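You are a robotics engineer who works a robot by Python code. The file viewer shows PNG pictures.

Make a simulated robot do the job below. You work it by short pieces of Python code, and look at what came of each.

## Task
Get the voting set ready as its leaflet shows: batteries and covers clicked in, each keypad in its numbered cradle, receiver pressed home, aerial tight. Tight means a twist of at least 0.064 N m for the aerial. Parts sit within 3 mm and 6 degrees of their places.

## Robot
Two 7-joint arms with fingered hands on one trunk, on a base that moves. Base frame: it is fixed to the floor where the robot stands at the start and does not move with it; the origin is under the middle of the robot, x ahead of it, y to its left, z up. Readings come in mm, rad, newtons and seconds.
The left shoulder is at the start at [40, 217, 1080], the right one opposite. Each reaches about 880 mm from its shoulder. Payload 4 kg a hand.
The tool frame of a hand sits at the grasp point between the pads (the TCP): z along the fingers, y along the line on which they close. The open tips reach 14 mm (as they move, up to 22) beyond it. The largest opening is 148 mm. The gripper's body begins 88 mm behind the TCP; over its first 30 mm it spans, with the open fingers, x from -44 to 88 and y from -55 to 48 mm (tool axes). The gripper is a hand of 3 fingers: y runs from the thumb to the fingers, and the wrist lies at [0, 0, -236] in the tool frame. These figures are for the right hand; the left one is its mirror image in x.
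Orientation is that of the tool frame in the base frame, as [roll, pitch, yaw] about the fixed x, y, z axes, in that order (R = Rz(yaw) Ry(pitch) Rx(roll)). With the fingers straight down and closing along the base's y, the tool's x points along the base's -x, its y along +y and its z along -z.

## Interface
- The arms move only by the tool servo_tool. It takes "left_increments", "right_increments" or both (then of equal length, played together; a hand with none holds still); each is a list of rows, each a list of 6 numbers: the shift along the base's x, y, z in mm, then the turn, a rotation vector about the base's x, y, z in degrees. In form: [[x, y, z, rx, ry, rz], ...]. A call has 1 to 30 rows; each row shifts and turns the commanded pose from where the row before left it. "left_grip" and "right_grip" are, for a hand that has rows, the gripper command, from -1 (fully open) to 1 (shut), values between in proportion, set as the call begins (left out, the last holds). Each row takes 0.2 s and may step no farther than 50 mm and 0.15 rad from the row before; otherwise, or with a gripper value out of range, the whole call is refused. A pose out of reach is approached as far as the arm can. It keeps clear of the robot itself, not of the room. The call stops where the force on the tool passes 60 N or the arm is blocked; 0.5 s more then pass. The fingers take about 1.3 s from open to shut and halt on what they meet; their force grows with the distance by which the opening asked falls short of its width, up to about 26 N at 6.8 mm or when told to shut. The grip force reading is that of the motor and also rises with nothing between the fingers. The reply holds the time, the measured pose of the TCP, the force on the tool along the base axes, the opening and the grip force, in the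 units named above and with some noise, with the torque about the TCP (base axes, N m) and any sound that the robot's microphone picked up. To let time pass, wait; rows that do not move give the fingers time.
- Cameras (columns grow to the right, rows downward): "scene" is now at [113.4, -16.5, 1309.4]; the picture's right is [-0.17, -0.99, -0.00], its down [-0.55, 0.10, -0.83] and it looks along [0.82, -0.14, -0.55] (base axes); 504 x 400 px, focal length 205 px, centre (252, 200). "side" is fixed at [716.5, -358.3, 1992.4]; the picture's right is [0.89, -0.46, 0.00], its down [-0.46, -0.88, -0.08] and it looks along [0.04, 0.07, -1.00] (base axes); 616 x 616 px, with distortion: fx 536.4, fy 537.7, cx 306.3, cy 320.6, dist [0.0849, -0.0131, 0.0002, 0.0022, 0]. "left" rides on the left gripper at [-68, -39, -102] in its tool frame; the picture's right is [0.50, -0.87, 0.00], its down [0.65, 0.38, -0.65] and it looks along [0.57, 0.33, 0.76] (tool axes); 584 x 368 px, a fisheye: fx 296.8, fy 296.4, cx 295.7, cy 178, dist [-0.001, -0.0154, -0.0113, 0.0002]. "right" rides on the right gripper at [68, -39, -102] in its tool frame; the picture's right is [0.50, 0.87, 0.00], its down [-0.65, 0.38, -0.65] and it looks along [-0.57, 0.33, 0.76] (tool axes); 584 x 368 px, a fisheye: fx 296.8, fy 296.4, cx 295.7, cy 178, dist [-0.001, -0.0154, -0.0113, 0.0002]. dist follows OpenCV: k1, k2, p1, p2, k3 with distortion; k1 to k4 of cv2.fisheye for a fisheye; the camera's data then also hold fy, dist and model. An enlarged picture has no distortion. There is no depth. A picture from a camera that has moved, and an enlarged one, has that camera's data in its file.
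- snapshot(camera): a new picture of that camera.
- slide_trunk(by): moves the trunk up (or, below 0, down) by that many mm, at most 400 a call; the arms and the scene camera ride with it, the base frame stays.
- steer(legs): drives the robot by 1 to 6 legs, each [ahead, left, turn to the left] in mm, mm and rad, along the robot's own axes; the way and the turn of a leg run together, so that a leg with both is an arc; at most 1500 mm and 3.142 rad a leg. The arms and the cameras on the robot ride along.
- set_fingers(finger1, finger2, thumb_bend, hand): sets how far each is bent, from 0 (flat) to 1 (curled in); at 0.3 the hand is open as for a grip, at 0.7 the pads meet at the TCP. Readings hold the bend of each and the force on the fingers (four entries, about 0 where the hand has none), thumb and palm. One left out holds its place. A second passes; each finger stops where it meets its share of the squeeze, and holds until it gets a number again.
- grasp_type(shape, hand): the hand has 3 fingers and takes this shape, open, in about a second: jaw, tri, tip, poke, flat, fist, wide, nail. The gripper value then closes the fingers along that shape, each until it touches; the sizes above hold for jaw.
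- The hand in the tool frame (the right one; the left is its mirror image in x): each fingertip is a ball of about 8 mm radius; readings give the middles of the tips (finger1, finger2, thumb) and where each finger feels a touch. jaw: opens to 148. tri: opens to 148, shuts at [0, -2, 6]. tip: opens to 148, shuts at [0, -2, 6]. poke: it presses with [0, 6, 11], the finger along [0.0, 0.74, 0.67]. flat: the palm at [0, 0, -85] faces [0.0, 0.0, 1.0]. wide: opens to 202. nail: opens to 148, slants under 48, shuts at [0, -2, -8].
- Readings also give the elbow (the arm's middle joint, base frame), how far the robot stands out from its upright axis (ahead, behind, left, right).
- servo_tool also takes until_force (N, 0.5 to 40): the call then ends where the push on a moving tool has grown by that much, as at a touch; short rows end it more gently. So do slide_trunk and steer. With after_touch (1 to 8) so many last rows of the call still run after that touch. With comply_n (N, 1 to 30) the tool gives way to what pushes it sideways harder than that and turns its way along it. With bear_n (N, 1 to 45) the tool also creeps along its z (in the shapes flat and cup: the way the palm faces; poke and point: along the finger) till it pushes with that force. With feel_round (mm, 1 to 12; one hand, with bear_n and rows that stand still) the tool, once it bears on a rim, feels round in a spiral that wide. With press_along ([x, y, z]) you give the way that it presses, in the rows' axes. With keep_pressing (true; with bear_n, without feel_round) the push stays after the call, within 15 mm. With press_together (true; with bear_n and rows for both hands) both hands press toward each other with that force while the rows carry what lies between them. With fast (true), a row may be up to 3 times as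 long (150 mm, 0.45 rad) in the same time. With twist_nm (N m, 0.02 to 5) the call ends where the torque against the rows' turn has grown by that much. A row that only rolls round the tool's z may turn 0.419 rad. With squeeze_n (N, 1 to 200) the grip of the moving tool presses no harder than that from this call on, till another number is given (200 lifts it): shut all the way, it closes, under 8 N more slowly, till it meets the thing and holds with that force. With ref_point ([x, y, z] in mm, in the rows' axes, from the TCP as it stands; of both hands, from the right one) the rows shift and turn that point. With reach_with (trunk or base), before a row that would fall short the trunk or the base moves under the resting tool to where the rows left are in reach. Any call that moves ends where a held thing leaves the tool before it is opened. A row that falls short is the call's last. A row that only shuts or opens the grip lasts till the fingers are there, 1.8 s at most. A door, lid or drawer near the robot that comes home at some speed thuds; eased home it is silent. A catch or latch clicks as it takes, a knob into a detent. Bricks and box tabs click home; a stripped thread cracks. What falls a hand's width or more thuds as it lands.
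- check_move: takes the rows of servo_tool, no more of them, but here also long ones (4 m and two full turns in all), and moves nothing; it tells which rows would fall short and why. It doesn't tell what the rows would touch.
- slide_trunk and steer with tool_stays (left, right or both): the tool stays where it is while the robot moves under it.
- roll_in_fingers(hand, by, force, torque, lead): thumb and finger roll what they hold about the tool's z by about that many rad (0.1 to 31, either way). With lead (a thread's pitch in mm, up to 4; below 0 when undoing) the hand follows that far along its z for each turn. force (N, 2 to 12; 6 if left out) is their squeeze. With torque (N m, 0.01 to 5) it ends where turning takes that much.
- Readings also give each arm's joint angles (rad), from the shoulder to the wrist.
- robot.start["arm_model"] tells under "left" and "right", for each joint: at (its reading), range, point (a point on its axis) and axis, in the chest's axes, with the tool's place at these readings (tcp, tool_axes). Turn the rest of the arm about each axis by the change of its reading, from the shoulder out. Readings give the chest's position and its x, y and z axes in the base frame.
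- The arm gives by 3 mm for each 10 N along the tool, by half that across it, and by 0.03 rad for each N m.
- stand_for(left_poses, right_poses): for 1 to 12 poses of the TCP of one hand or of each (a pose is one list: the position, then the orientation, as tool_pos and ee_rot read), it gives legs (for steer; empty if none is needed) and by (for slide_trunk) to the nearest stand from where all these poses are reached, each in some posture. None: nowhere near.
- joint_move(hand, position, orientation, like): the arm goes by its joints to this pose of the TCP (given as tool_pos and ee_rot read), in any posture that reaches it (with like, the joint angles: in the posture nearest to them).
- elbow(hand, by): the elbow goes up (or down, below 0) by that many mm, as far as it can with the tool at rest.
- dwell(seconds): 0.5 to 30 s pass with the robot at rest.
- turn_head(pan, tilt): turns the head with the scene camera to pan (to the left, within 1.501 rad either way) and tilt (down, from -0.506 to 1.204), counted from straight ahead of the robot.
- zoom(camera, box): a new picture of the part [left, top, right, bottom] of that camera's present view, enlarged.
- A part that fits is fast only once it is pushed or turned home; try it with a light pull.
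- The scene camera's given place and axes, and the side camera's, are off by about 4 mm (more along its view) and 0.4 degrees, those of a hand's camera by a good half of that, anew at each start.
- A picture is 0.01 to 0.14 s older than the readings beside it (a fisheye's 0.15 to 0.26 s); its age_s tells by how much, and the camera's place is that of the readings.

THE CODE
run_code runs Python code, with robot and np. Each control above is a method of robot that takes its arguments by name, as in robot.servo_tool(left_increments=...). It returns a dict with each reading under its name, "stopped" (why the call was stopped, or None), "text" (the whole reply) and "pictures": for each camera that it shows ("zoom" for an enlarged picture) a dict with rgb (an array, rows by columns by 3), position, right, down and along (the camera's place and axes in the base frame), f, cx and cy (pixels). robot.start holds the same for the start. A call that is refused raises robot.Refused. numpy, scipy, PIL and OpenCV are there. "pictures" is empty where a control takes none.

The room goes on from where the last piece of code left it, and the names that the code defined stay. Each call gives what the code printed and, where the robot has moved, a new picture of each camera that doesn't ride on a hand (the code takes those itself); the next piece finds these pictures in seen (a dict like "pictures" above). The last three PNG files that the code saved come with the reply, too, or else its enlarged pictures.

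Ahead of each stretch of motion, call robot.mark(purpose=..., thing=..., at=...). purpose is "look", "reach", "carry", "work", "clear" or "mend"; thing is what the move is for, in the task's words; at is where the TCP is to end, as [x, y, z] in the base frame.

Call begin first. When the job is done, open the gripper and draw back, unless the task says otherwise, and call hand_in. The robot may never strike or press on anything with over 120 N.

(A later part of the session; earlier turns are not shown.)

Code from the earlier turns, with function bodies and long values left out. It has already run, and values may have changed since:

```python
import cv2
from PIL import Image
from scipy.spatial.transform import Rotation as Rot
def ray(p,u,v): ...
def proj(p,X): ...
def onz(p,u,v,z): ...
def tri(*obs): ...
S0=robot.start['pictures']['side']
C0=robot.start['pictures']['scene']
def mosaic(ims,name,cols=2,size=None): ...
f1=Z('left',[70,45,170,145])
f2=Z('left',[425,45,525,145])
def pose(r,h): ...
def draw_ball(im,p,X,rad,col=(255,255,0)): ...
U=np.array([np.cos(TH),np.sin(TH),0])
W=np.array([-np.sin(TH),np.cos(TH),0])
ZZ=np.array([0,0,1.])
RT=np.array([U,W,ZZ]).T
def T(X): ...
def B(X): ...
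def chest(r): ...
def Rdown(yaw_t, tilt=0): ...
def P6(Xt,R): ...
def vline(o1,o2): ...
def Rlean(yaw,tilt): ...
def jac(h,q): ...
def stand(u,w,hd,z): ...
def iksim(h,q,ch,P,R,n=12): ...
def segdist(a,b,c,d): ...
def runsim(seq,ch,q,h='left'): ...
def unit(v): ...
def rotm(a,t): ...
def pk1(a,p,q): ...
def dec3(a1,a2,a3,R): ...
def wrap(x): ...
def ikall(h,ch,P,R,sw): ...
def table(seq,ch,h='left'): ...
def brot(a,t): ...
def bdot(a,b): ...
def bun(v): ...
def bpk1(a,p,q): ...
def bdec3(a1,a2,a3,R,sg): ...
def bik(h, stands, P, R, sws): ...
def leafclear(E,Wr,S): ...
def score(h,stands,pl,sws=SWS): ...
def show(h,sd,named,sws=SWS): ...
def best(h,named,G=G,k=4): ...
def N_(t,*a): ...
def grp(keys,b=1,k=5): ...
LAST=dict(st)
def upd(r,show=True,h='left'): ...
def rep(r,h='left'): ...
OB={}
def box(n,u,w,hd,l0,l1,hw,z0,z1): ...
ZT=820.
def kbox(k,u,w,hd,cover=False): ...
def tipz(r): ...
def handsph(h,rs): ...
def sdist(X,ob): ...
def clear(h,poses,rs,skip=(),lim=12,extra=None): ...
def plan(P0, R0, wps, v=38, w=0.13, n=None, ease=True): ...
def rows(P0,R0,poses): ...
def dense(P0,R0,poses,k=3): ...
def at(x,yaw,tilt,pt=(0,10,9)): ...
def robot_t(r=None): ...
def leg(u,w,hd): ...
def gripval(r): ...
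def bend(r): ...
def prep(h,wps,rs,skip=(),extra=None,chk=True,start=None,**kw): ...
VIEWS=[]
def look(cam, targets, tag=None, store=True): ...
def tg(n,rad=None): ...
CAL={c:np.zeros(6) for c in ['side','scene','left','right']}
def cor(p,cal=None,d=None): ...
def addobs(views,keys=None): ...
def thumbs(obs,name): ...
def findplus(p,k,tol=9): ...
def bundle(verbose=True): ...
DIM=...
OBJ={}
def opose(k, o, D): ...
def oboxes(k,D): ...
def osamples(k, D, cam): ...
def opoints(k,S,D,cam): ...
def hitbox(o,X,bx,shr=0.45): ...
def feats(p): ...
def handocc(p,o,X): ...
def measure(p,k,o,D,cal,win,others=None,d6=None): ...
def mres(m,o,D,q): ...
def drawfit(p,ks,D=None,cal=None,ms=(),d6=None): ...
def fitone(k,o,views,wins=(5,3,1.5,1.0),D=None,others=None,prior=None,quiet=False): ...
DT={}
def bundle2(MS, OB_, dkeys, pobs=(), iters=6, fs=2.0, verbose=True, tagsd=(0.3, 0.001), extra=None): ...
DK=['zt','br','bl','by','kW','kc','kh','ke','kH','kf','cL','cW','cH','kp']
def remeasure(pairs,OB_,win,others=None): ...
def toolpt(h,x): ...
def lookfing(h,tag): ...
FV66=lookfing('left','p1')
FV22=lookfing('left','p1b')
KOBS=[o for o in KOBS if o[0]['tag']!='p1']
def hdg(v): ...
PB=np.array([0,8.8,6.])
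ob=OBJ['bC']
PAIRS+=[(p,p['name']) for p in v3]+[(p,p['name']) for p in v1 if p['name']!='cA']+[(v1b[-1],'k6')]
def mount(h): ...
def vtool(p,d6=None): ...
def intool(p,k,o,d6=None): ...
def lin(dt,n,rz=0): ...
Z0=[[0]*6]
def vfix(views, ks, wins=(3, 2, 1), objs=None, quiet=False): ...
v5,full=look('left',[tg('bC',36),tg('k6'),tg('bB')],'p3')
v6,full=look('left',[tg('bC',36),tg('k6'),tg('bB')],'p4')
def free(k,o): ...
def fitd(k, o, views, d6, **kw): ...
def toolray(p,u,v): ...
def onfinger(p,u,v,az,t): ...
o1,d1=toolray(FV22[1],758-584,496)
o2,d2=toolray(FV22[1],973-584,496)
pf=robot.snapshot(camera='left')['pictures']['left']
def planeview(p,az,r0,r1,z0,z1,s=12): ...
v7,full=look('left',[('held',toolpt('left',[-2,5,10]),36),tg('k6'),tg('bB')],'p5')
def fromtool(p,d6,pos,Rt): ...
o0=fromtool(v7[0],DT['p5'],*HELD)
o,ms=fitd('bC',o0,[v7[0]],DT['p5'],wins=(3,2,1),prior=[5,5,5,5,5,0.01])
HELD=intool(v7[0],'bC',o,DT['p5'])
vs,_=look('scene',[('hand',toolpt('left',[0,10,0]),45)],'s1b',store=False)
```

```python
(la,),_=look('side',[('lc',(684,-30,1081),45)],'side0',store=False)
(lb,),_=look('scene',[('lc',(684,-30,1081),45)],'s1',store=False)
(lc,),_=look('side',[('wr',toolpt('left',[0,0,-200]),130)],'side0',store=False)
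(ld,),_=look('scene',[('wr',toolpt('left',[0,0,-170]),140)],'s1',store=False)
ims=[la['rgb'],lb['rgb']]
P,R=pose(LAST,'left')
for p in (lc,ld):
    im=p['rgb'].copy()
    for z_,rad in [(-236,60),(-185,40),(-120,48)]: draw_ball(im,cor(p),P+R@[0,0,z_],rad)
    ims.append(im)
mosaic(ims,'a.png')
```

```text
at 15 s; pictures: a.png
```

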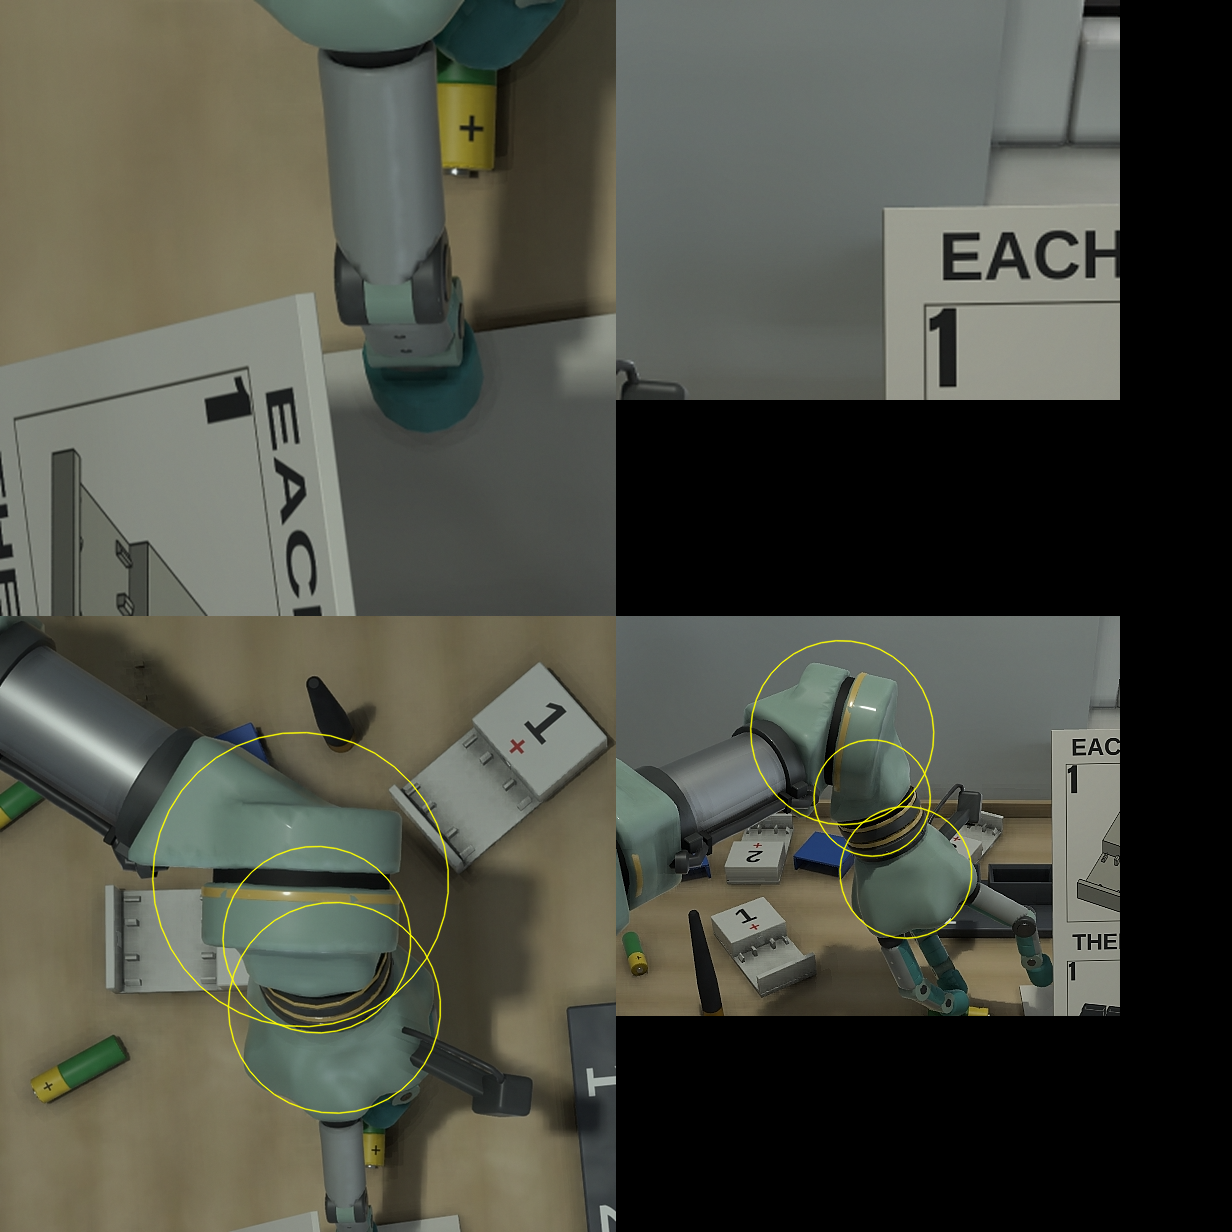

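```python
X,e_=tri((cor(la),296,295),(cor(lb),884-616,209)); print(T(X),e_)
X2=onz(cor(S0),186,363,817); print(T(X2))
LC=T(X); LF=T(X2); ZT=DIM['zt']
def rebuild():
    global ZT
    ZT=DIM['zt']
    for n in [n for n in OB if n[0] in 'kbc' and n[1] in '123456ABCDEF']: del OB[n]
    for k,o in OBJ.items():
        if k in GONE: continue
        if k[0]=='k': kbox(k,*o[:3],cover=k in COVERED)
        elif k[0]=='b': box(k,*o[:3],-25,25,7,ZT,ZT+14)
        else: box(k,*o[:3],-25.5,25.5,27,ZT,ZT+17)
    box('table',745,30,0,-285,285,565,0,ZT); box('lfoot',640,-235,2,-100,100,205,ZT,ZT+4); box('dock',828,-183,0,-40,40,257,ZT,ZT+36); box('rail',1005,30,0,-5,5,480,ZT,ZT+21)
GONE=set(); COVERED=set()
OBJ['bC']=fitd('bC',[685,27,262],[v7[0]],DT['p5'],wins=(2,1))[0]
rebuild()
ang=np.degrees(np.arctan2(LC[0]-LF[0],LC[2]-LF[2])); Rl=Rot.from_euler('z',2,degrees=True).as_matrix()@Rot.from_euler('y',ang,degrees=True).as_matrix()
OB['leaf']=((LC+LF)/2+Rl@[2,-206,0],np.array([3,206,np.linalg.norm(LC-LF)/2]),Rl); print(ang)
def handsph(h,rs):
    sx=-1 if h=='left' else 1; S=[]
    for d,r in zip([(sx*.866,.5),(-sx*.866,.5),(0,-1)],rs):
        d=np.array(d); J=np.array([np.interp(r,[8,26,65,82],[26,41,66,77]),np.interp(r,[8,26,65,82],[-11,-13.5,-19.5,-19.5])]); M=np.array([np.interp(r,[8,26,65,82],[46,53,66,66]),np.interp(r,[8,26,65,82],[-43,-45,-53,-52])]); Tp=np.array([r,6.])
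        a=unit(Tp-J)
        for x,rad in [(Tp,8),(Tp-5*a,10.3),(Tp-13*a,10.3),(J,10.5),((J+M)/2,10),(M,13),(M*.66+np.array([34,-92])*.34,11),(M*.33+np.array([34,-92])*.67,11)]: S.append((*(d*x[0]),x[1],rad))
        S.append((*(d*28),-106,22))
    S+=[(0,0,-122,44),(0,0,-165,33),(0,0,-200,40),(0,0,-236,52),(sx*76,-44,-112,20),(sx*58,-33,-128,16)]
    return np.array(S)
def Rv(yaw,lean=0,tilt=0):
    a=np.radians(lean); l=np.cos(a)*U+np.sin(a)*W; return rotm(unit(np.cross(ZZ,l)),np.radians(tilt))@Rlean(yaw,0)
ob=OBJ['bC']; Rp=Rv(ob[2]-90,ob[2]-180,3.5)
rw=prep('left',[(B([ob[0]+2,ob[1]+14,ZT+62]),Rp)],(10,10,66),skip=('bC',))
print(clear('left',[(B([ob[0]+2,ob[1]+14,ZT+62]),Rp)],(82,82,82)),clear('left',[(B([ob[0],ob[1],ZT+z]),Rp) for z in (5,15,25,35)],(25,25,25),skip=('bC','table')))
```

```text
[ 681.89  -29.45 1078.42] [0.06, 0.06]
Traceback (most recent call last):
  File "code44", line 3, in <module>
    X2=onz(cor(S0),186,363,817); print(T(X2))
           ~~~^^^^
  File "code26", line 6, in cor
    x=(CAL if cal is None else cal)[p['cam']]
                                    ~^^^^^^^
KeyError: 'cam'
at 15 s; pictures: none, as the robot has not moved
```

```python
S0['cam']='side'; C0['cam']='scene'
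X2=onz(cor(S0),186,363,817); print(T(X2))
LC=T(X); LF=T(X2); ZT=DIM['zt']
def rebuild():
    global ZT
    ZT=DIM['zt']
    for n in [n for n in OB if n[0] in 'kbc' and n[1] in '123456ABCDEF']: del OB[n]
    for k,o in OBJ.items():
        if k in GONE: continue
        if k[0]=='k': kbox(k,*o[:3],cover=k in COVERED)
        elif k[0]=='b': box(k,*o[:3],-25,25,7,ZT,ZT+14)
        else: box(k,*o[:3],-25.5,25.5,27,ZT,ZT+17)
    box('table',745,30,0,-285,285,565,0,ZT); box('lfoot',640,-235,2,-100,100,205,ZT,ZT+4); box('dock',828,-183,0,-40,40,257,ZT,ZT+36); box('rail',1005,30,0,-5,5,480,ZT,ZT+21)
GONE=set(); COVERED=set()
OBJ['bC']=fitd('bC',[685,27,262],[v7[0]],DT['p5'],wins=(2,1))[0]
rebuild()
ang=np.degrees(np.arctan2(LC[0]-LF[0],LC[2]-LF[2])); Rl=Rot.from_euler('z',2,degrees=True).as_matrix()@Rot.from_euler('y',ang,degrees=True).as_matrix()
OB['leaf']=((LC+LF)/2+Rl@[2,-206,0],np.array([3,206,np.linalg.norm(LC-LF)/2]),Rl); print(ang)
def handsph(h,rs):
    sx=-1 if h=='left' else 1; S=[]
    for d,r in zip([(sx*.866,.5),(-sx*.866,.5),(0,-1)],rs):
        d=np.array(d); J=np.array([np.interp(r,[8,26,65,82],[26,41,66,77]),np.interp(r,[8,26,65,82],[-11,-13.5,-19.5,-19.5])]); M=np.array([np.interp(r,[8,26,65,82],[46,53,66,66]),np.interp(r,[8,26,65,82],[-43,-45,-53,-52])]); Tp=np.array([r,6.])
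        a=unit(Tp-J)
        for x,rad in [(Tp,8),(Tp-5*a,10.3),(Tp-13*a,10.3),(J,10.5),((J+M)/2,10),(M,13),(M*.66+np.array([34,-92])*.34,11),(M*.33+np.array([34,-92])*.67,11)]: S.append((*(d*x[0]),x[1],rad))
        S.append((*(d*28),-106,22))
    S+=[(0,0,-122,44),(0,0,-165,33),(0,0,-200,40),(0,0,-236,52),(sx*76,-44,-112,20),(sx*58,-33,-128,16)]
    return np.array(S)
def Rv(yaw,lean=0,tilt=0):
    a=np.radians(lean); l=np.cos(a)*U+np.sin(a)*W; return rotm(unit(np.cross(ZZ,l)),np.radians(tilt))@Rlean(yaw,0)
ob=OBJ['bC']; Rp=Rv(ob[2]-90,ob[2]-180,3.0)
rw=prep('left',[(B([ob[0]+2,ob[1]+14,ZT+62]),Rp)],(10,10,66),skip=('bC',))
print(clear('left',[(B([ob[0]+2,ob[1]+14,ZT+62]),Rp)],(82,82,82)),clear('left',[(B([ob[0],ob[1],ZT+z]),Rp) for z in (5,15,25,35)],(25,25,25),skip=('bC','table')))
```

```text
[538.54 -34.59 817.  ]
bC [684.59  26.97 262.65] n 23 med 0.04 sd [0.14 0.05 0.47]
28.738117373398318
14 rows; clear {}
  chk: every row is in reach
{'leaf': (29.0, 0, 14)} {'leaf': (16.6, 2, 30)}
at 15 s; pictures: scene, side
```

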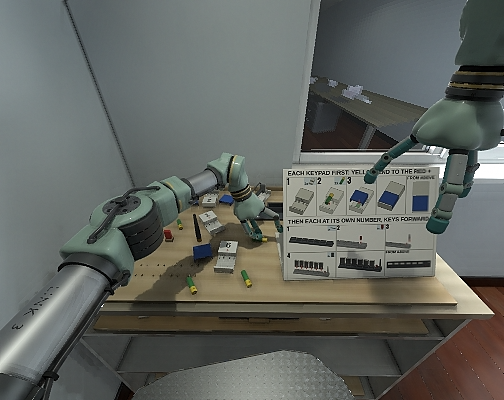

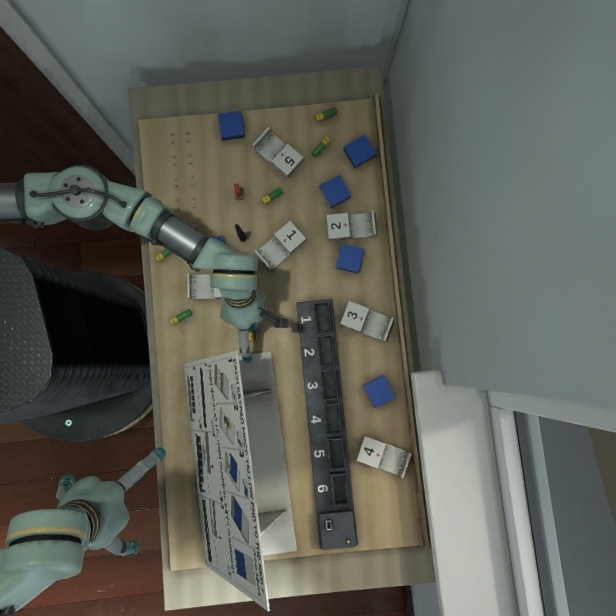

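```python
robot.mark(purpose='mend',thing='battery for keypad 6',at=[float(x) for x in B([ob[0],ob[1],ZT+3])])
r=upd(robot.servo_tool(left_increments=rw))
r=upd(robot.grasp_type(shape='nail',hand='left'))
v8,full=look('left',[tg('bC',36),tg('k6'),tg('bB'),tg('k1'),tg('cA')],'p6')
mosaic(v8+[full],'a.png',cols=3)
```

```text
t 18.6 stop None | left tcp [688.34  40.03 876.  ] y-heading 172.4 tilt 3.0 F [-0.11  0.82 -0.2 ] w 55.0 gf 0.0
   q [1.677, -0.3, -1.756, 0.49, -1.874, 1.857, -0.126] elb [ 437.  188. 1110.] bend [0.69, 0.7, 0.41] ff [0.0, 0.0, 0.1, 0.0, 0.0, 0.0] tips [[-6.1, 3.8, 7.7], [7.3, 3.8, 6.2], [0.4, -65.7, 6.3]]
   extra {"left joints allow a turn about the tool's z of": [2.793, -3.142]}
t 19.5 stop None | left tcp [688.27  40.22 875.6 ] y-heading 172.3 tilt 3.2 F [-1.06 -0.86  0.  ] w 148.1 gf 0.0
   q [1.677, -0.297, -1.756, 0.492, -1.874, 1.855, -0.124] elb [ 437.  186. 1111.] bend [0.31, 0.31, 0.31] ff [0.0, 0.1, 0.0, 0.0, 0.0, 0.0] tips [[-69.2, 40.1, 6.3], [68.8, 40.3, 6.6], [0.0, -83.0, 5.8]]
not in view k1
at 19 s; pictures: scene, side, a.png
```

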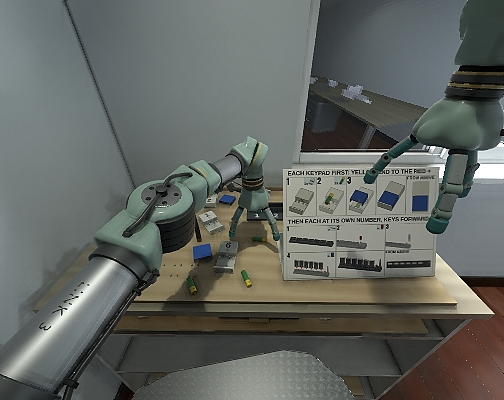

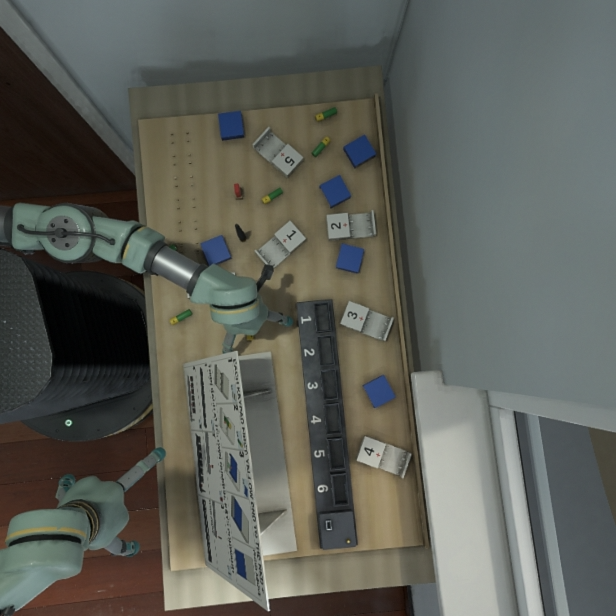

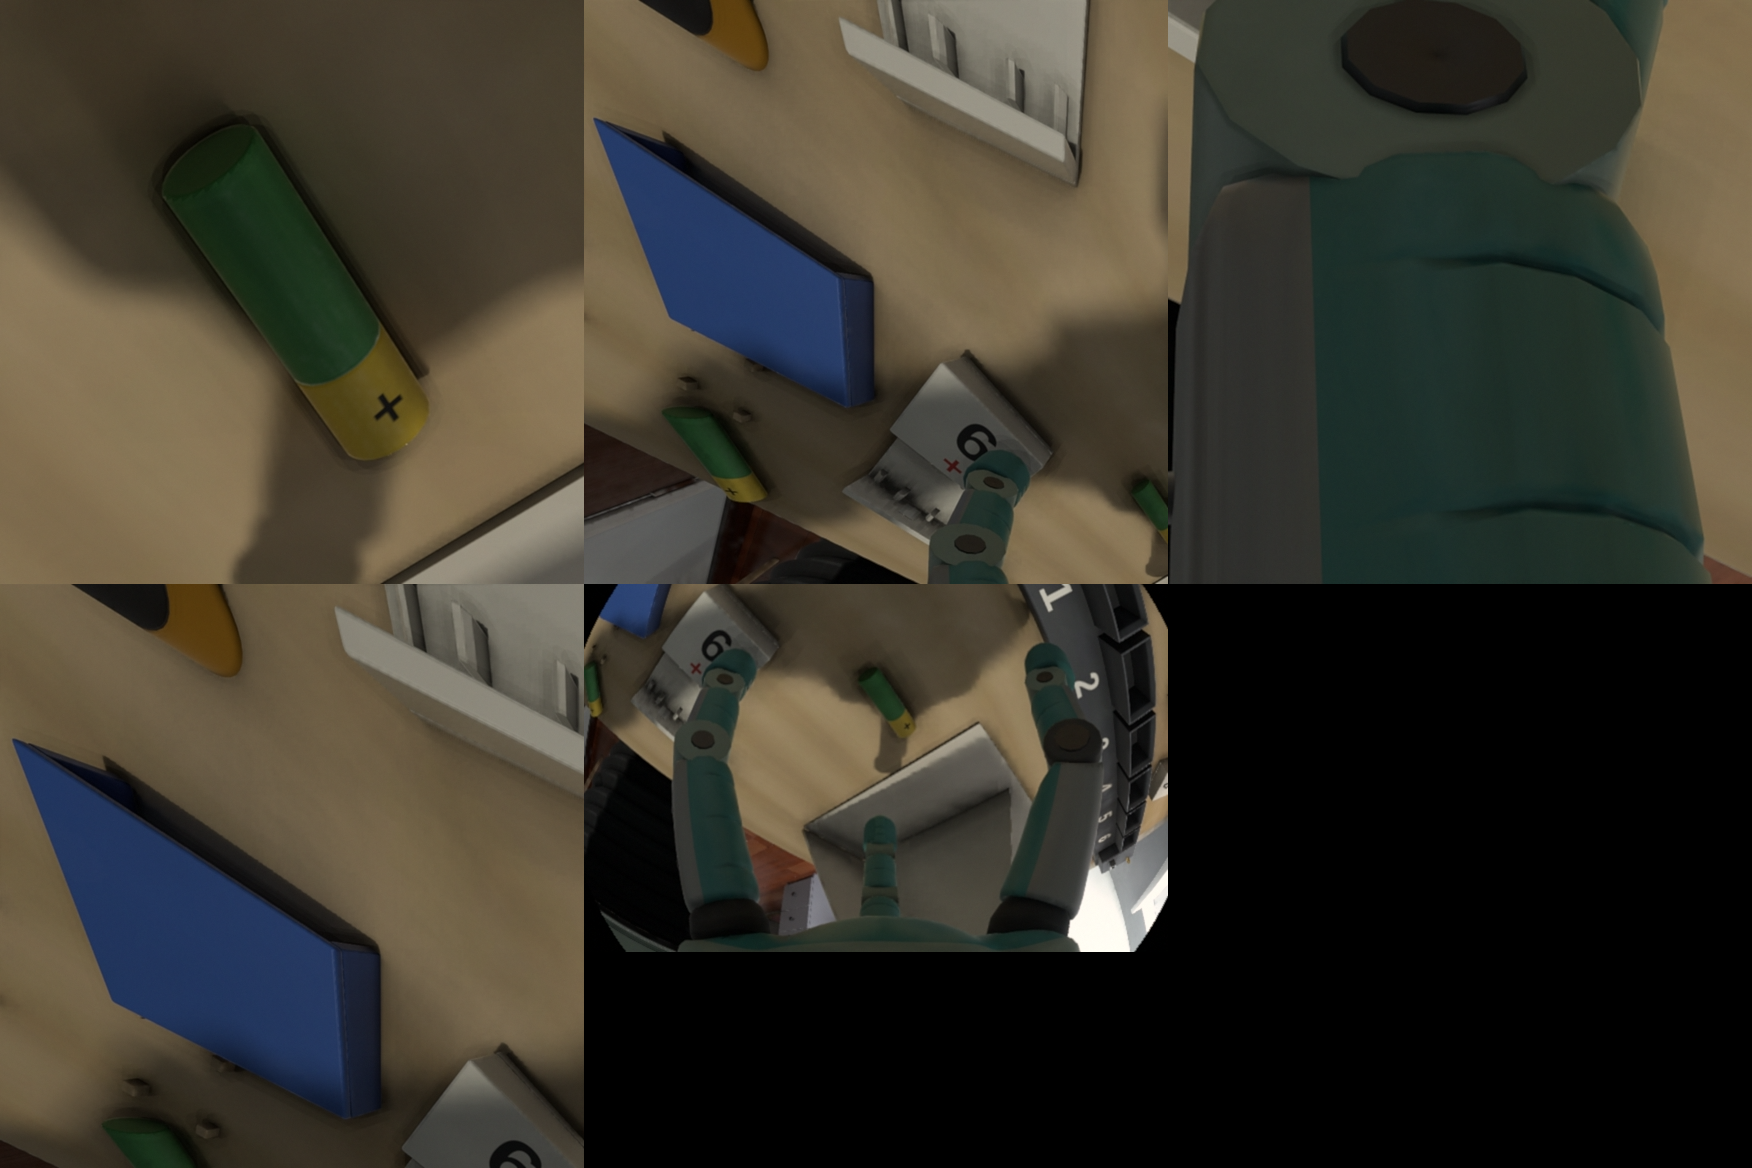

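```python
def fuse(p):
    if p['cam'] in('left','right') and not p.get('fused'):
        P,R=pose(p['state'],p['cam']); m,Rm=mount(p['cam']); p['position']=(np.array(p['position'])+P+R@m)/2; p['fused']=True
    return p
_look=look
def look(cam,targets,tag=None,store=True):
    out,full=_look(cam,targets,tag,store); full.update(cam=cam,tag=tag,name='full',t=LAST['time'],state={k:LAST[k] for k in LAST if k.startswith(('left','right'))})
    return [fuse(p) for p in out],fuse(full)
for p in VIEWS:
    if 'state' in p: fuse(p)
v8b,full=look('left',[('k6',(625,128,836),30),('k6',(575,130,830),30)],'p6')
(sb,),_=look('side',[tg('bC')],'side0')
OBH={k:v.copy() for k,v in OBJ.items()}; OBH['bC']=np.array([684.05,29.3,265.8]); OBH['bC2']=OBJ['bC'].copy()
TRI=[(p,k,k) for p,k in PAIRS]+[(p,p['name'],p['name']) for p in v5+v6[1:]+v7[1:]]+[(v7[0],'bC','bC2'),(v8[0],'bC','bC2'),(v8[4-1],'cA','cA')]+[(p,'k6','k6') for p in v8b]
def solve(new=(),verbose=True):
    def meas(win,pre=()):
        MS=[]
        for p,k,i in TRI:
            if p['tag'] in pre:
                o,ms=fitone(k,OBH[i],[p],wins=(3,2,1),quiet=True,prior=[8,8,3]); m=ms[0] if ms else None
            else: m=measure(p,k,OBH[i],DIM,CAL,win,None,DT.get(p['tag']))
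            if m: m['id']=i; MS.append(m)
        return MS
    if new: bundle2(meas(0.8,new),OBH,DK,KOBS,fs=8,verbose=False,iters=4,tagsd=(0.6,.001))
    MS=meas(0.8); bundle2(MS,OBH,DK,KOBS,fs=2.5,iters=3,tagsd=(0.6,.001),verbose=verbose); return MS
MS=solve(new=('p0','p1','p1b','p2','p3','p4','p5','p6'))
print([(m['p']['tag'],m['id'],len(m['S']),round(float(np.median(np.abs(mres(m,OBH[m['id']],DIM,cor(m['p'],None,DT.get(m['p']['tag'])))/m['sc']))),2)) for m in MS if m['p']['cam']=='left'])
print({k:v.round(1).tolist() for k,v in OBH.items()})
```

```text
side [ 0.87  1.69 -2.27] [-0.01 -0.05  0.01] +- [1.59 1.38 2.34] [0.06 0.07 0.11]
scene [-1.97  0.36 -4.12] [0.17 0.27 0.02] +- [1.12 1.77 1.43] [0.05 0.1  0.08]
left [ 0.2   0.29 -4.68] [ 0.1   0.26 -0.1 ] +- [0.49 0.99 1.58] [0.04 0.07 0.09]
right [0. 0. 0.] [0. 0. 0.] +- [2.2 2.2 3.5] [0.23 0.23 0.23]
{'zt': (814.79, 1.96), 'br': (6.93, 0.02), 'bl': (48.65, 0.12), 'by': (8.45, 0.04), 'kW': (26.92, 0.06), 'kc': (25.96, 0.07), 'kh': (72.97, 0.17), 'ke': (30.9, 0.09), 'kH': (22.49, 0.09), 'kf': (4.68, 0.09), 'cL': (25.6, 0.07), 'cW': (26.94, 0.07), 'cH': (16.86, 0.1), 'kp': (34.38, 0.09)} cost 324
{'p0': ([0.56, 0.14, -0.16], [0.0, 0.04, -0.07]), 'p1': ([-0.91, 0.42, -0.17], [-0.04, 0.14, 0.05]), 'p1b': ([-0.35, -0.75, 0.32], [-0.02, -0.05, 0.03]), 'p2': ([0.58, 0.61, 0.41], [0.02, -0.06, -0.01]), 'p3': ([0.18, -0.32, -0.24], [0.03, -0.05, -0.04]), 'p4': ([-0.39, -0.03, 0.38], [-0.02, -0.0, -0.02]), 'p5': ([0.44, 0.12, -0.83], [0.01, 0.01, 0.01]), 'p6': ([-0.1, -0.17, 0.14], [0.01, -0.01, 0.04]), 's0': ([0.02, -0.19, 0.21], [0.01, -0.01, -0.02]), 's1': ([-0.06, 0.2, -0.24], [-0.0, 0.02, 0.02])}
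[('p0', 'bA', 46, 0.02), ('p0', 'bB', 50, 0.05), ('p0', 'cB', 60, 0.02), ('p1b', 'bC', 39, 0.04), ('p1b', 'k6', 46, 0.07), ('p1b', 'bB', 35, 0.11), ('p1b', 'bA', 51, 0.03), ('p1b', 'k6', 37, 0.05), ('p1b', 'k1', 55, 0.06), ('p2', 'bC', 42, 0.07), ('p2', 'k6', 31, 0.07), ('p2', 'bB', 49, 0.09), ('p1', 'bC', 50, 0.04), ('p1', 'k6', 54, 0.04), ('p1', 'bB', 37, 0.15), ('p1', 'k6', 37, 0.04), ('p3', 'bC', 46, 0.09), ('p3', 'k6', 26, 0.05), ('p3', 'bB', 49, 0.07), ('p4', 'k6', 31, 0.06), ('p4', 'bB', 46, 0.09), ('p5', 'k6', 29, 0.04), ('p5', 'bB', 42, 0.08), ('p5', 'bC2', 25, 0.03), ('p6', 'bC2', 51, 0.08), ('p6', 'cA', 47, 0.14), ('p6', 'k6', 51, 0.05), ('p6', 'k6', 33, 0.03)]
{'k6': [589.9, 128.5, 355.9], 'k1': [751.0, 189.3, 35.5], 'k5': [768.3, 425.3, 312.7], 'k2': [948.2, 231.2, 180.2], 'k3': [959.0, 8.1, 153.6], 'k4': [963.5, -280.6, 154.2], 'bA': [515.4, 209.9, 212.0], 'bB': [537.3, 65.6, 203.7], 'bC': [685.4, 28.6, 265.7], 'bD': [760.4, 316.0, 206.9], 'bE': [878.6, 415.7, 43.3], 'bF': [897.1, 488.1, 198.1], 'cA': [625.9, 203.6, 17.1], 'cB': [683.8, 481.4, 2.3], 'cC': [963.6, 395.8, 114.7], 'cD': [900.6, 311.2, 22.6], 'cE': [917.9, 158.9, 160.3], 'cF': [951.0, -135.6, 21.9], 'bC2': [685.7, 26.0, 263.1]}
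at 19 s; pictures: 196_zoom.png, 197_zoom.png, 199_zoom.png
```

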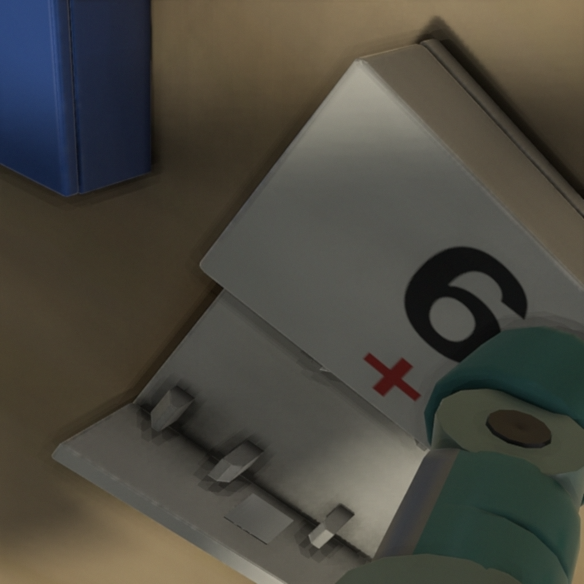

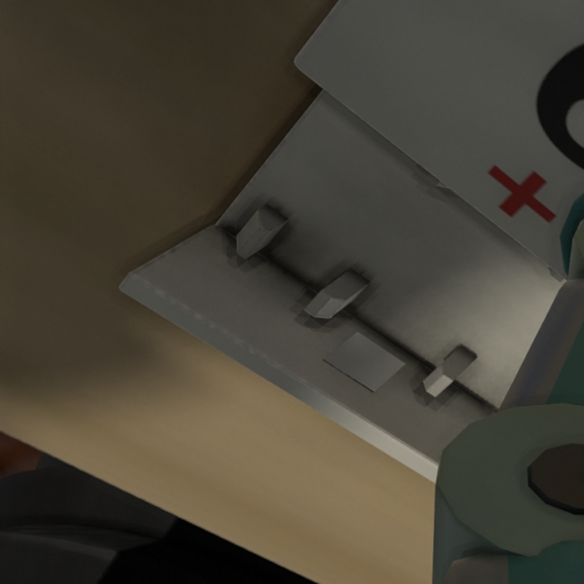

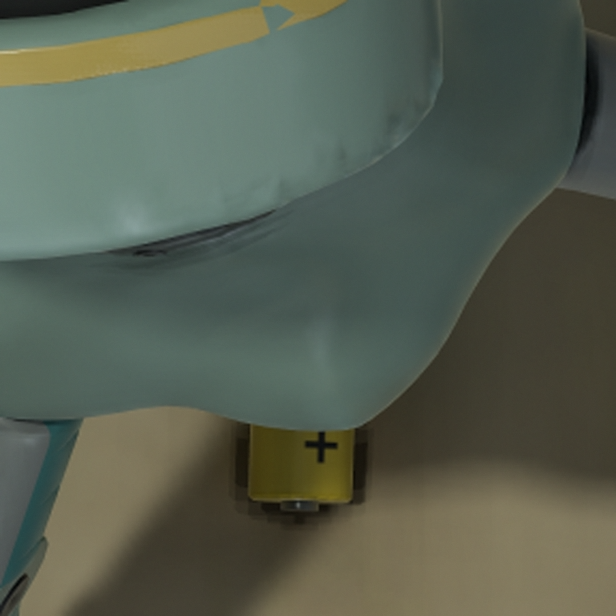

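```python
for k in OBJ: OBJ[k]=OBH[k].copy()
OBJ['bC']=OBH['bC2'].copy(); rebuild()
ob=OBJ['bC']; Rp=Rv(ob[2]-90,ob[2]-180,2.5); PN=np.array([0,-5.5,-2.])
S_=vtool(v8[0],DT['p6']); print(T(S_[0]))
Pg=B([ob[0],ob[1],ZT+7+19])-Rp@PN
rw=prep('left',[(Pg,Rp)],(25,25,25),skip=('bC','table'),start=S_,n=7,chk=False)
r=upd(robot.servo_tool(left_increments=rw,left_grip=1-2*34/148))
v9,full=look('left',[tg('bC',36),('k6',(625,128,836),25),('f',toolpt('left',[0,0,-10]),50)],'p7')
vs,_=look('scene',[('hand',toolpt('left',[0,0,-15]),60)],'s1b',store=False)
mosaic([v9[2],vs[0],full],'a.png',cols=3)
```

```text
[688.05  40.07 875.64]
7 rows; clear {'leaf': (14.2, 20, 30)}
t 22.4 stop None | left tcp [678.24  26.81 839.4 ] y-heading 173.3 tilt 2.5 F [ 0.   0.  -0.3] w 32.7 gf 0.0
   q [1.618, -0.3, -1.759, 0.555, -1.894, 1.789, -0.014] elb [ 440.  188. 1094.] bend [0.66, 0.66, 0.54] ff [0.0, 0.0, 0.0, 0.0, 0.1, 0.0] tips [[-20.9, 11.9, -7.6], [21.4, 13.4, -7.6], [-0.4, -24.9, -7.9]]
   extra {"left joints allow a turn about the tool's z of": [2.967, -3.142]}
at 22 s; pictures: scene, side, a.png
```

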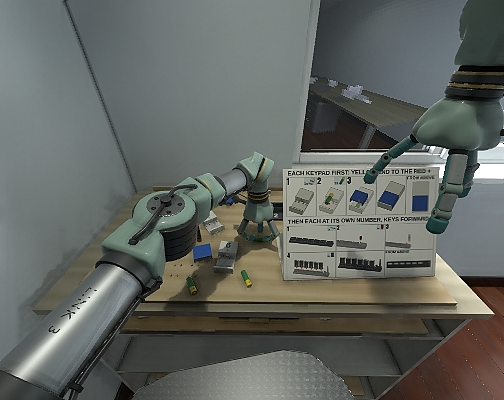

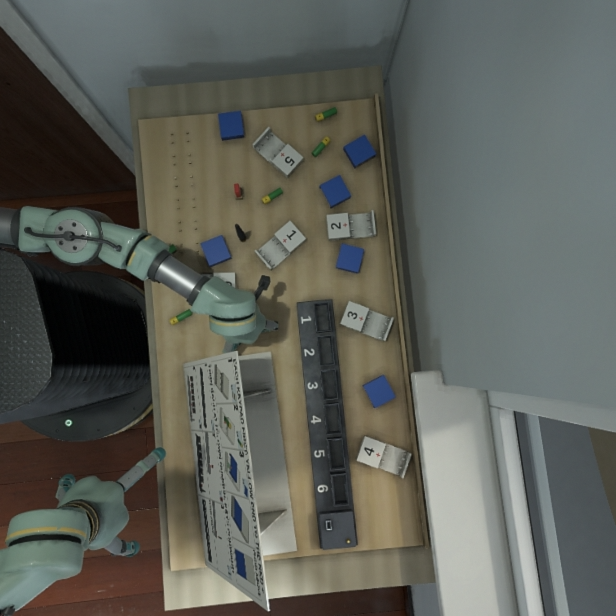

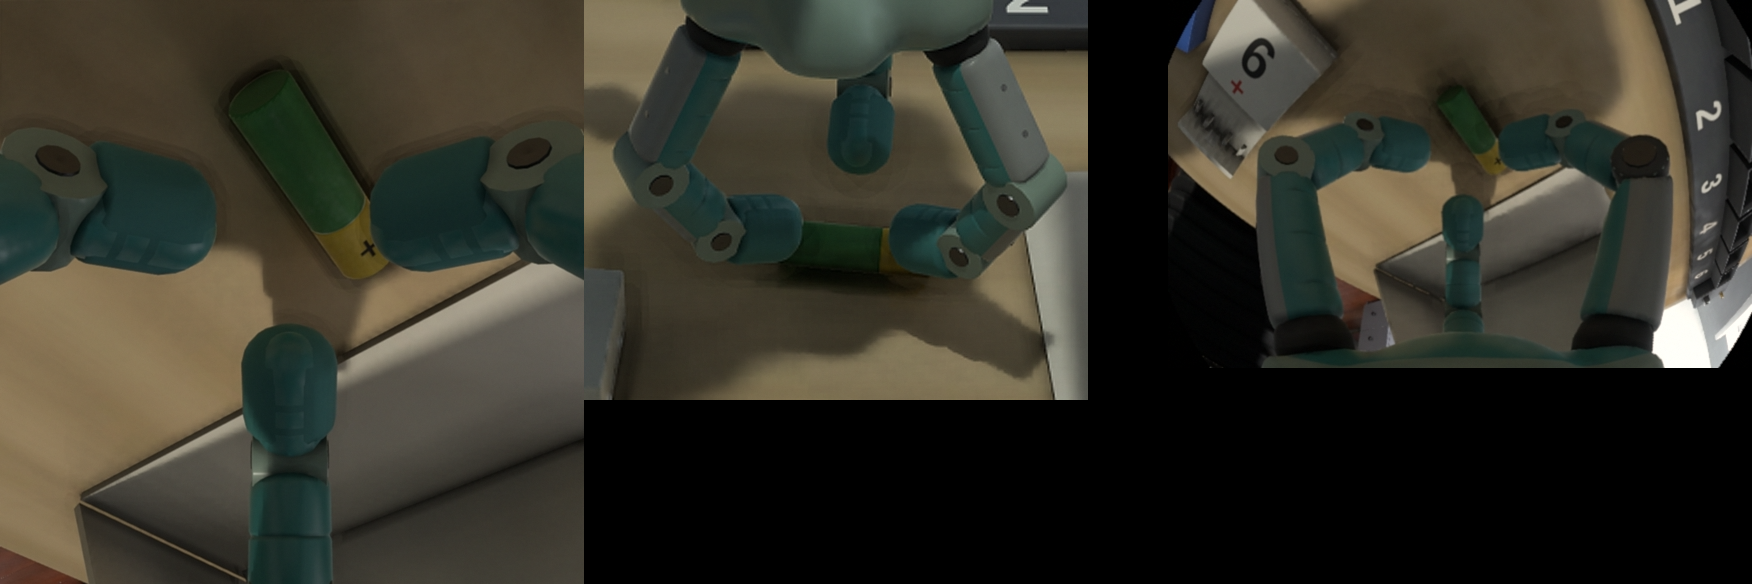

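```python
DT['p7'],ms=vfix(v9[:2],['bC','k6'])
print('J',onfinger(v9[2],58,160,150,8.4),onfinger(v9[2],529,152,270,8.4),'M',onfinger(full,119,155,150,10.5))
Pt,Rt=vtool(v9[0],DT['p7']); Po,Ro=opose('bC',OBJ['bC'],DIM)
d=T(Po-(Pt+Rt@np.array([0,-6,-5.5]))); print(T(Pt),d,hdg(Ro[:,0])-hdg(Rt[:,1]))
rw=lin([d[0],d[1],-9],1)+lin([0,0,-7],1)+lin([0,0,-3],1)
r=upd(robot.servo_tool(left_increments=rw))
r=upd(robot.servo_tool(left_increments=Z0*4,bear_n=3))
v10,full=look('left',[tg('bC',36),('k6',(625,128,836),25)],'p8')
DT['p8'],ms=vfix(v10[:2],['bC','k6']); print(intool(v10[0],'bC',OBJ['bC'],DT['p8'])[0],T(vtool(v10[0],DT['p8'])[0]))
mosaic([drawfit(v10[0],{'bC':OBJ['bC']},ms=ms,d6=DT['p8']),full],'a.png')
```

```text
vfix [ 0.21 -0.18 -0.11] [ 0.03 -0.21 -0.08] [('bC', 43, 0.1), ('k6', 70, 0.06)]
J [ 45.68 -17.39] [ 46.3 -15.9] M [ 61.94 -48.23]
[678.98  26.8  839.06] [  0.66  -0.38 -22.8 ] 89.79631985293278
t 23.5 stop None | left tcp [680.01  26.44 820.  ] y-heading 173.4 tilt 2.5 F [ 0.43 -0.8  -0.9 ] w 33.1 gf 0.0
   q [1.583, -0.312, -1.766, 0.522, -1.897, 1.761, -0.019] elb [ 436.  181. 1078.] bend [0.66, 0.65, 0.54] ff [0.0, 0.0, 0.0, 0.0, 0.0, 0.1] tips [[-20.9, 11.9, -7.6], [21.9, 12.8, -8.4], [-0.4, -24.9, -7.9]]
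   extra {"left joints allow a turn about the tool's z of": [2.967, -3.142]}
t 24.8 stop None | left tcp [680.77  26.96 815.  ] y-heading 173.4 tilt 2.5 F [-0.33 -1.32 -0.9 ] w 33.1 gf 0.1
   q [1.573, -0.316, -1.768, 0.515, -1.899, 1.752, -0.019] elb [ 439.  182. 1076.] bend [0.66, 0.65, 0.54] ff [0.0, 0.1, 0.0, 0.0, 0.1, 0.1] tips [[-20.9, 11.9, -7.6], [21.9, 12.8, -8.4], [-0.4, -24.9, -7.9]]
   extra {'left_mean force': [-0.13, -0.17, 0.1], 'right_mean force': [0.19, -0.12, -0.06], "left joints allow a turn about the tool's z of": [2.967, -2.967]}
vfix [ 0.07 -0.16 -0.39] [-0.01 -0.22 -0.08] [('bC', 50, 0.15), ('k6', 54, 0.07)]
[ 0.66 -5.4  -6.19] [680.31  26.97 815.53]
at 25 s; pictures: scene, side, a.png
```

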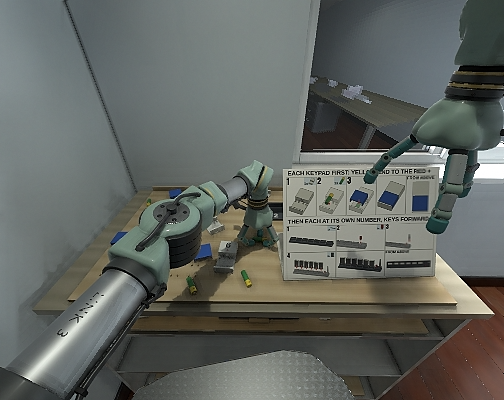

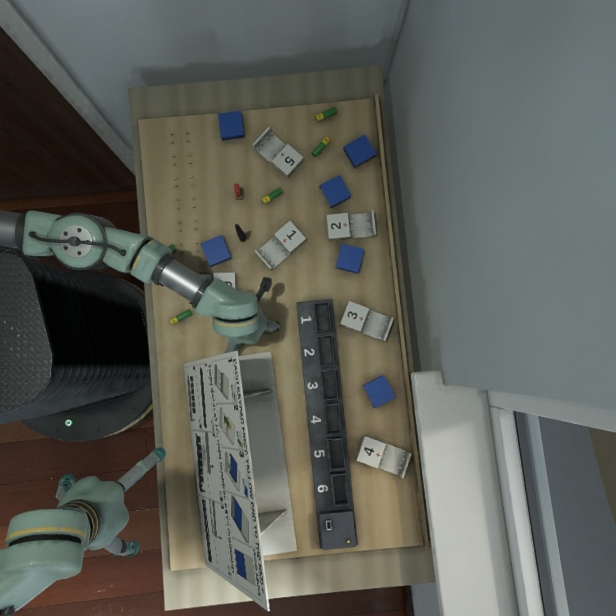

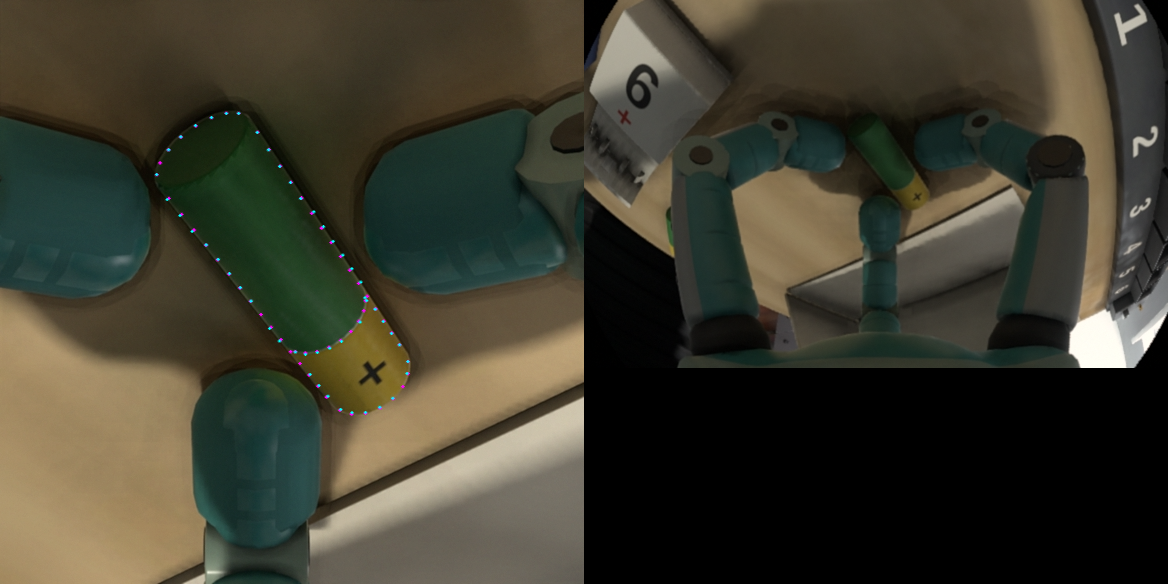

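```python
r=upd(robot.servo_tool(left_increments=Z0*4,bear_n=3))
v11,full=look('left',[tg('bC',36),('k6',(625,128,836),25)],'p9')
DT['p9'],ms=vfix(v11[:2],['bC','k6']); print(intool(v11[0],'bC',OBJ['bC'],DT['p9'])[0],T(vtool(v11[0],DT['p9'])[0]))
if LAST['left_mean force'][2]>1 or sum(LAST['left_finger forces'])>1.5:
    r=upd(robot.servo_tool(left_increments=Z0,left_grip=1,squeeze_n=5,bear_n=3))
    v12,full=look('left',[tg('bC',36),('k6',(625,128,836),25)],'p10')
    DT['p10'],ms=vfix(v12[1:],['k6'])
    o,ms=fitd('bC',free('bC',OBJ['bC']),[v12[0]],DT['p10'],wins=(3,2,1),prior=[5,5,5,5,5,0.01]); HELD=intool(v12[0],'bC',o,DT['p10']); print(HELD)
    mosaic([drawfit(v12[0],{'bC':o},ms=ms,d6=DT['p10']),full],'a.png')
```

```text
t 25.8 stop None | left tcp [679.82  25.83 811.6 ] y-heading 173.4 tilt 2.5 F [-0.13  0.59  2.2 ] w 34.0 gf 0.1
   q [1.567, -0.316, -1.768, 0.517, -1.899, 1.747, -0.016] elb [ 438.  181. 1074.] bend [0.66, 0.65, 0.54] ff [1.5, 0.0, 0.1, 0.1, 0.9, 0.0] tips [[-20.9, 11.9, -7.6], [21.9, 12.8, -8.4], [-0.4, -24.9, -7.9]]
   extra {'left_mean force': [-0.01, 0.3, 0.16], 'left_touch': [[-19.6, 7.5, -1.0], None, [-3.7, -21.7, 0.5]], 'right_mean force': [-0.07, -0.08, -0.05], "left joints allow a turn about the tool's z of": [2.967, -2.967]}
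vfix [-0.25  0.4  -0.58] [-0.   -0.23  0.01] [('bC', 52, 0.11), ('k6', 54, 0.07)]
[ 0.07 -5.35 -9.02] [680.27  26.26 812.72]
t 26.7 stop None | left tcp [679.71  26.11 811.7 ] y-heading 173.2 tilt 2.4 F [-0.54  1.61  2.4 ] w 19.5 gf 0.3
   q [1.567, -0.318, -1.77, 0.513, -1.901, 1.747, -0.016] elb [ 437.  180. 1071.] bend [0.7, 0.71, 0.58] ff [2.7, 0.8, 0.0, 0.0, 2.4, 0.0] tips [[-14.5, 9.3, -7.6], [14.1, 9.5, -7.3], [-0.1, -18.8, -7.4]]
   extra {'left_touch': [[-15.1, 5.6, -2.9], [14.1, 2.5, -6.0], [-1.1, -13.5, -4.0]], "left joints allow a turn about the tool's z of": [2.967, -2.967]}
vfix [-0.46 -0.47 -0.32] [-0.   -0.24  0.03] [('k6', 54, 0.05)]
bC [685.82  27.01 823.1  263.19   2.19  -0.  ] n 43 med 0.06 sd [0.14 0.21 0.29 0.18 0.42 0.01]
(array([ -0.33,  -5.26, -11.06]), array([[ 1.  ,  0.  ,  0.08],
       [ 0.  , -1.  ,  0.  ],
       [ 0.08, -0.  , -1.  ]]))
at 27 s; pictures: scene, side, a.png
```

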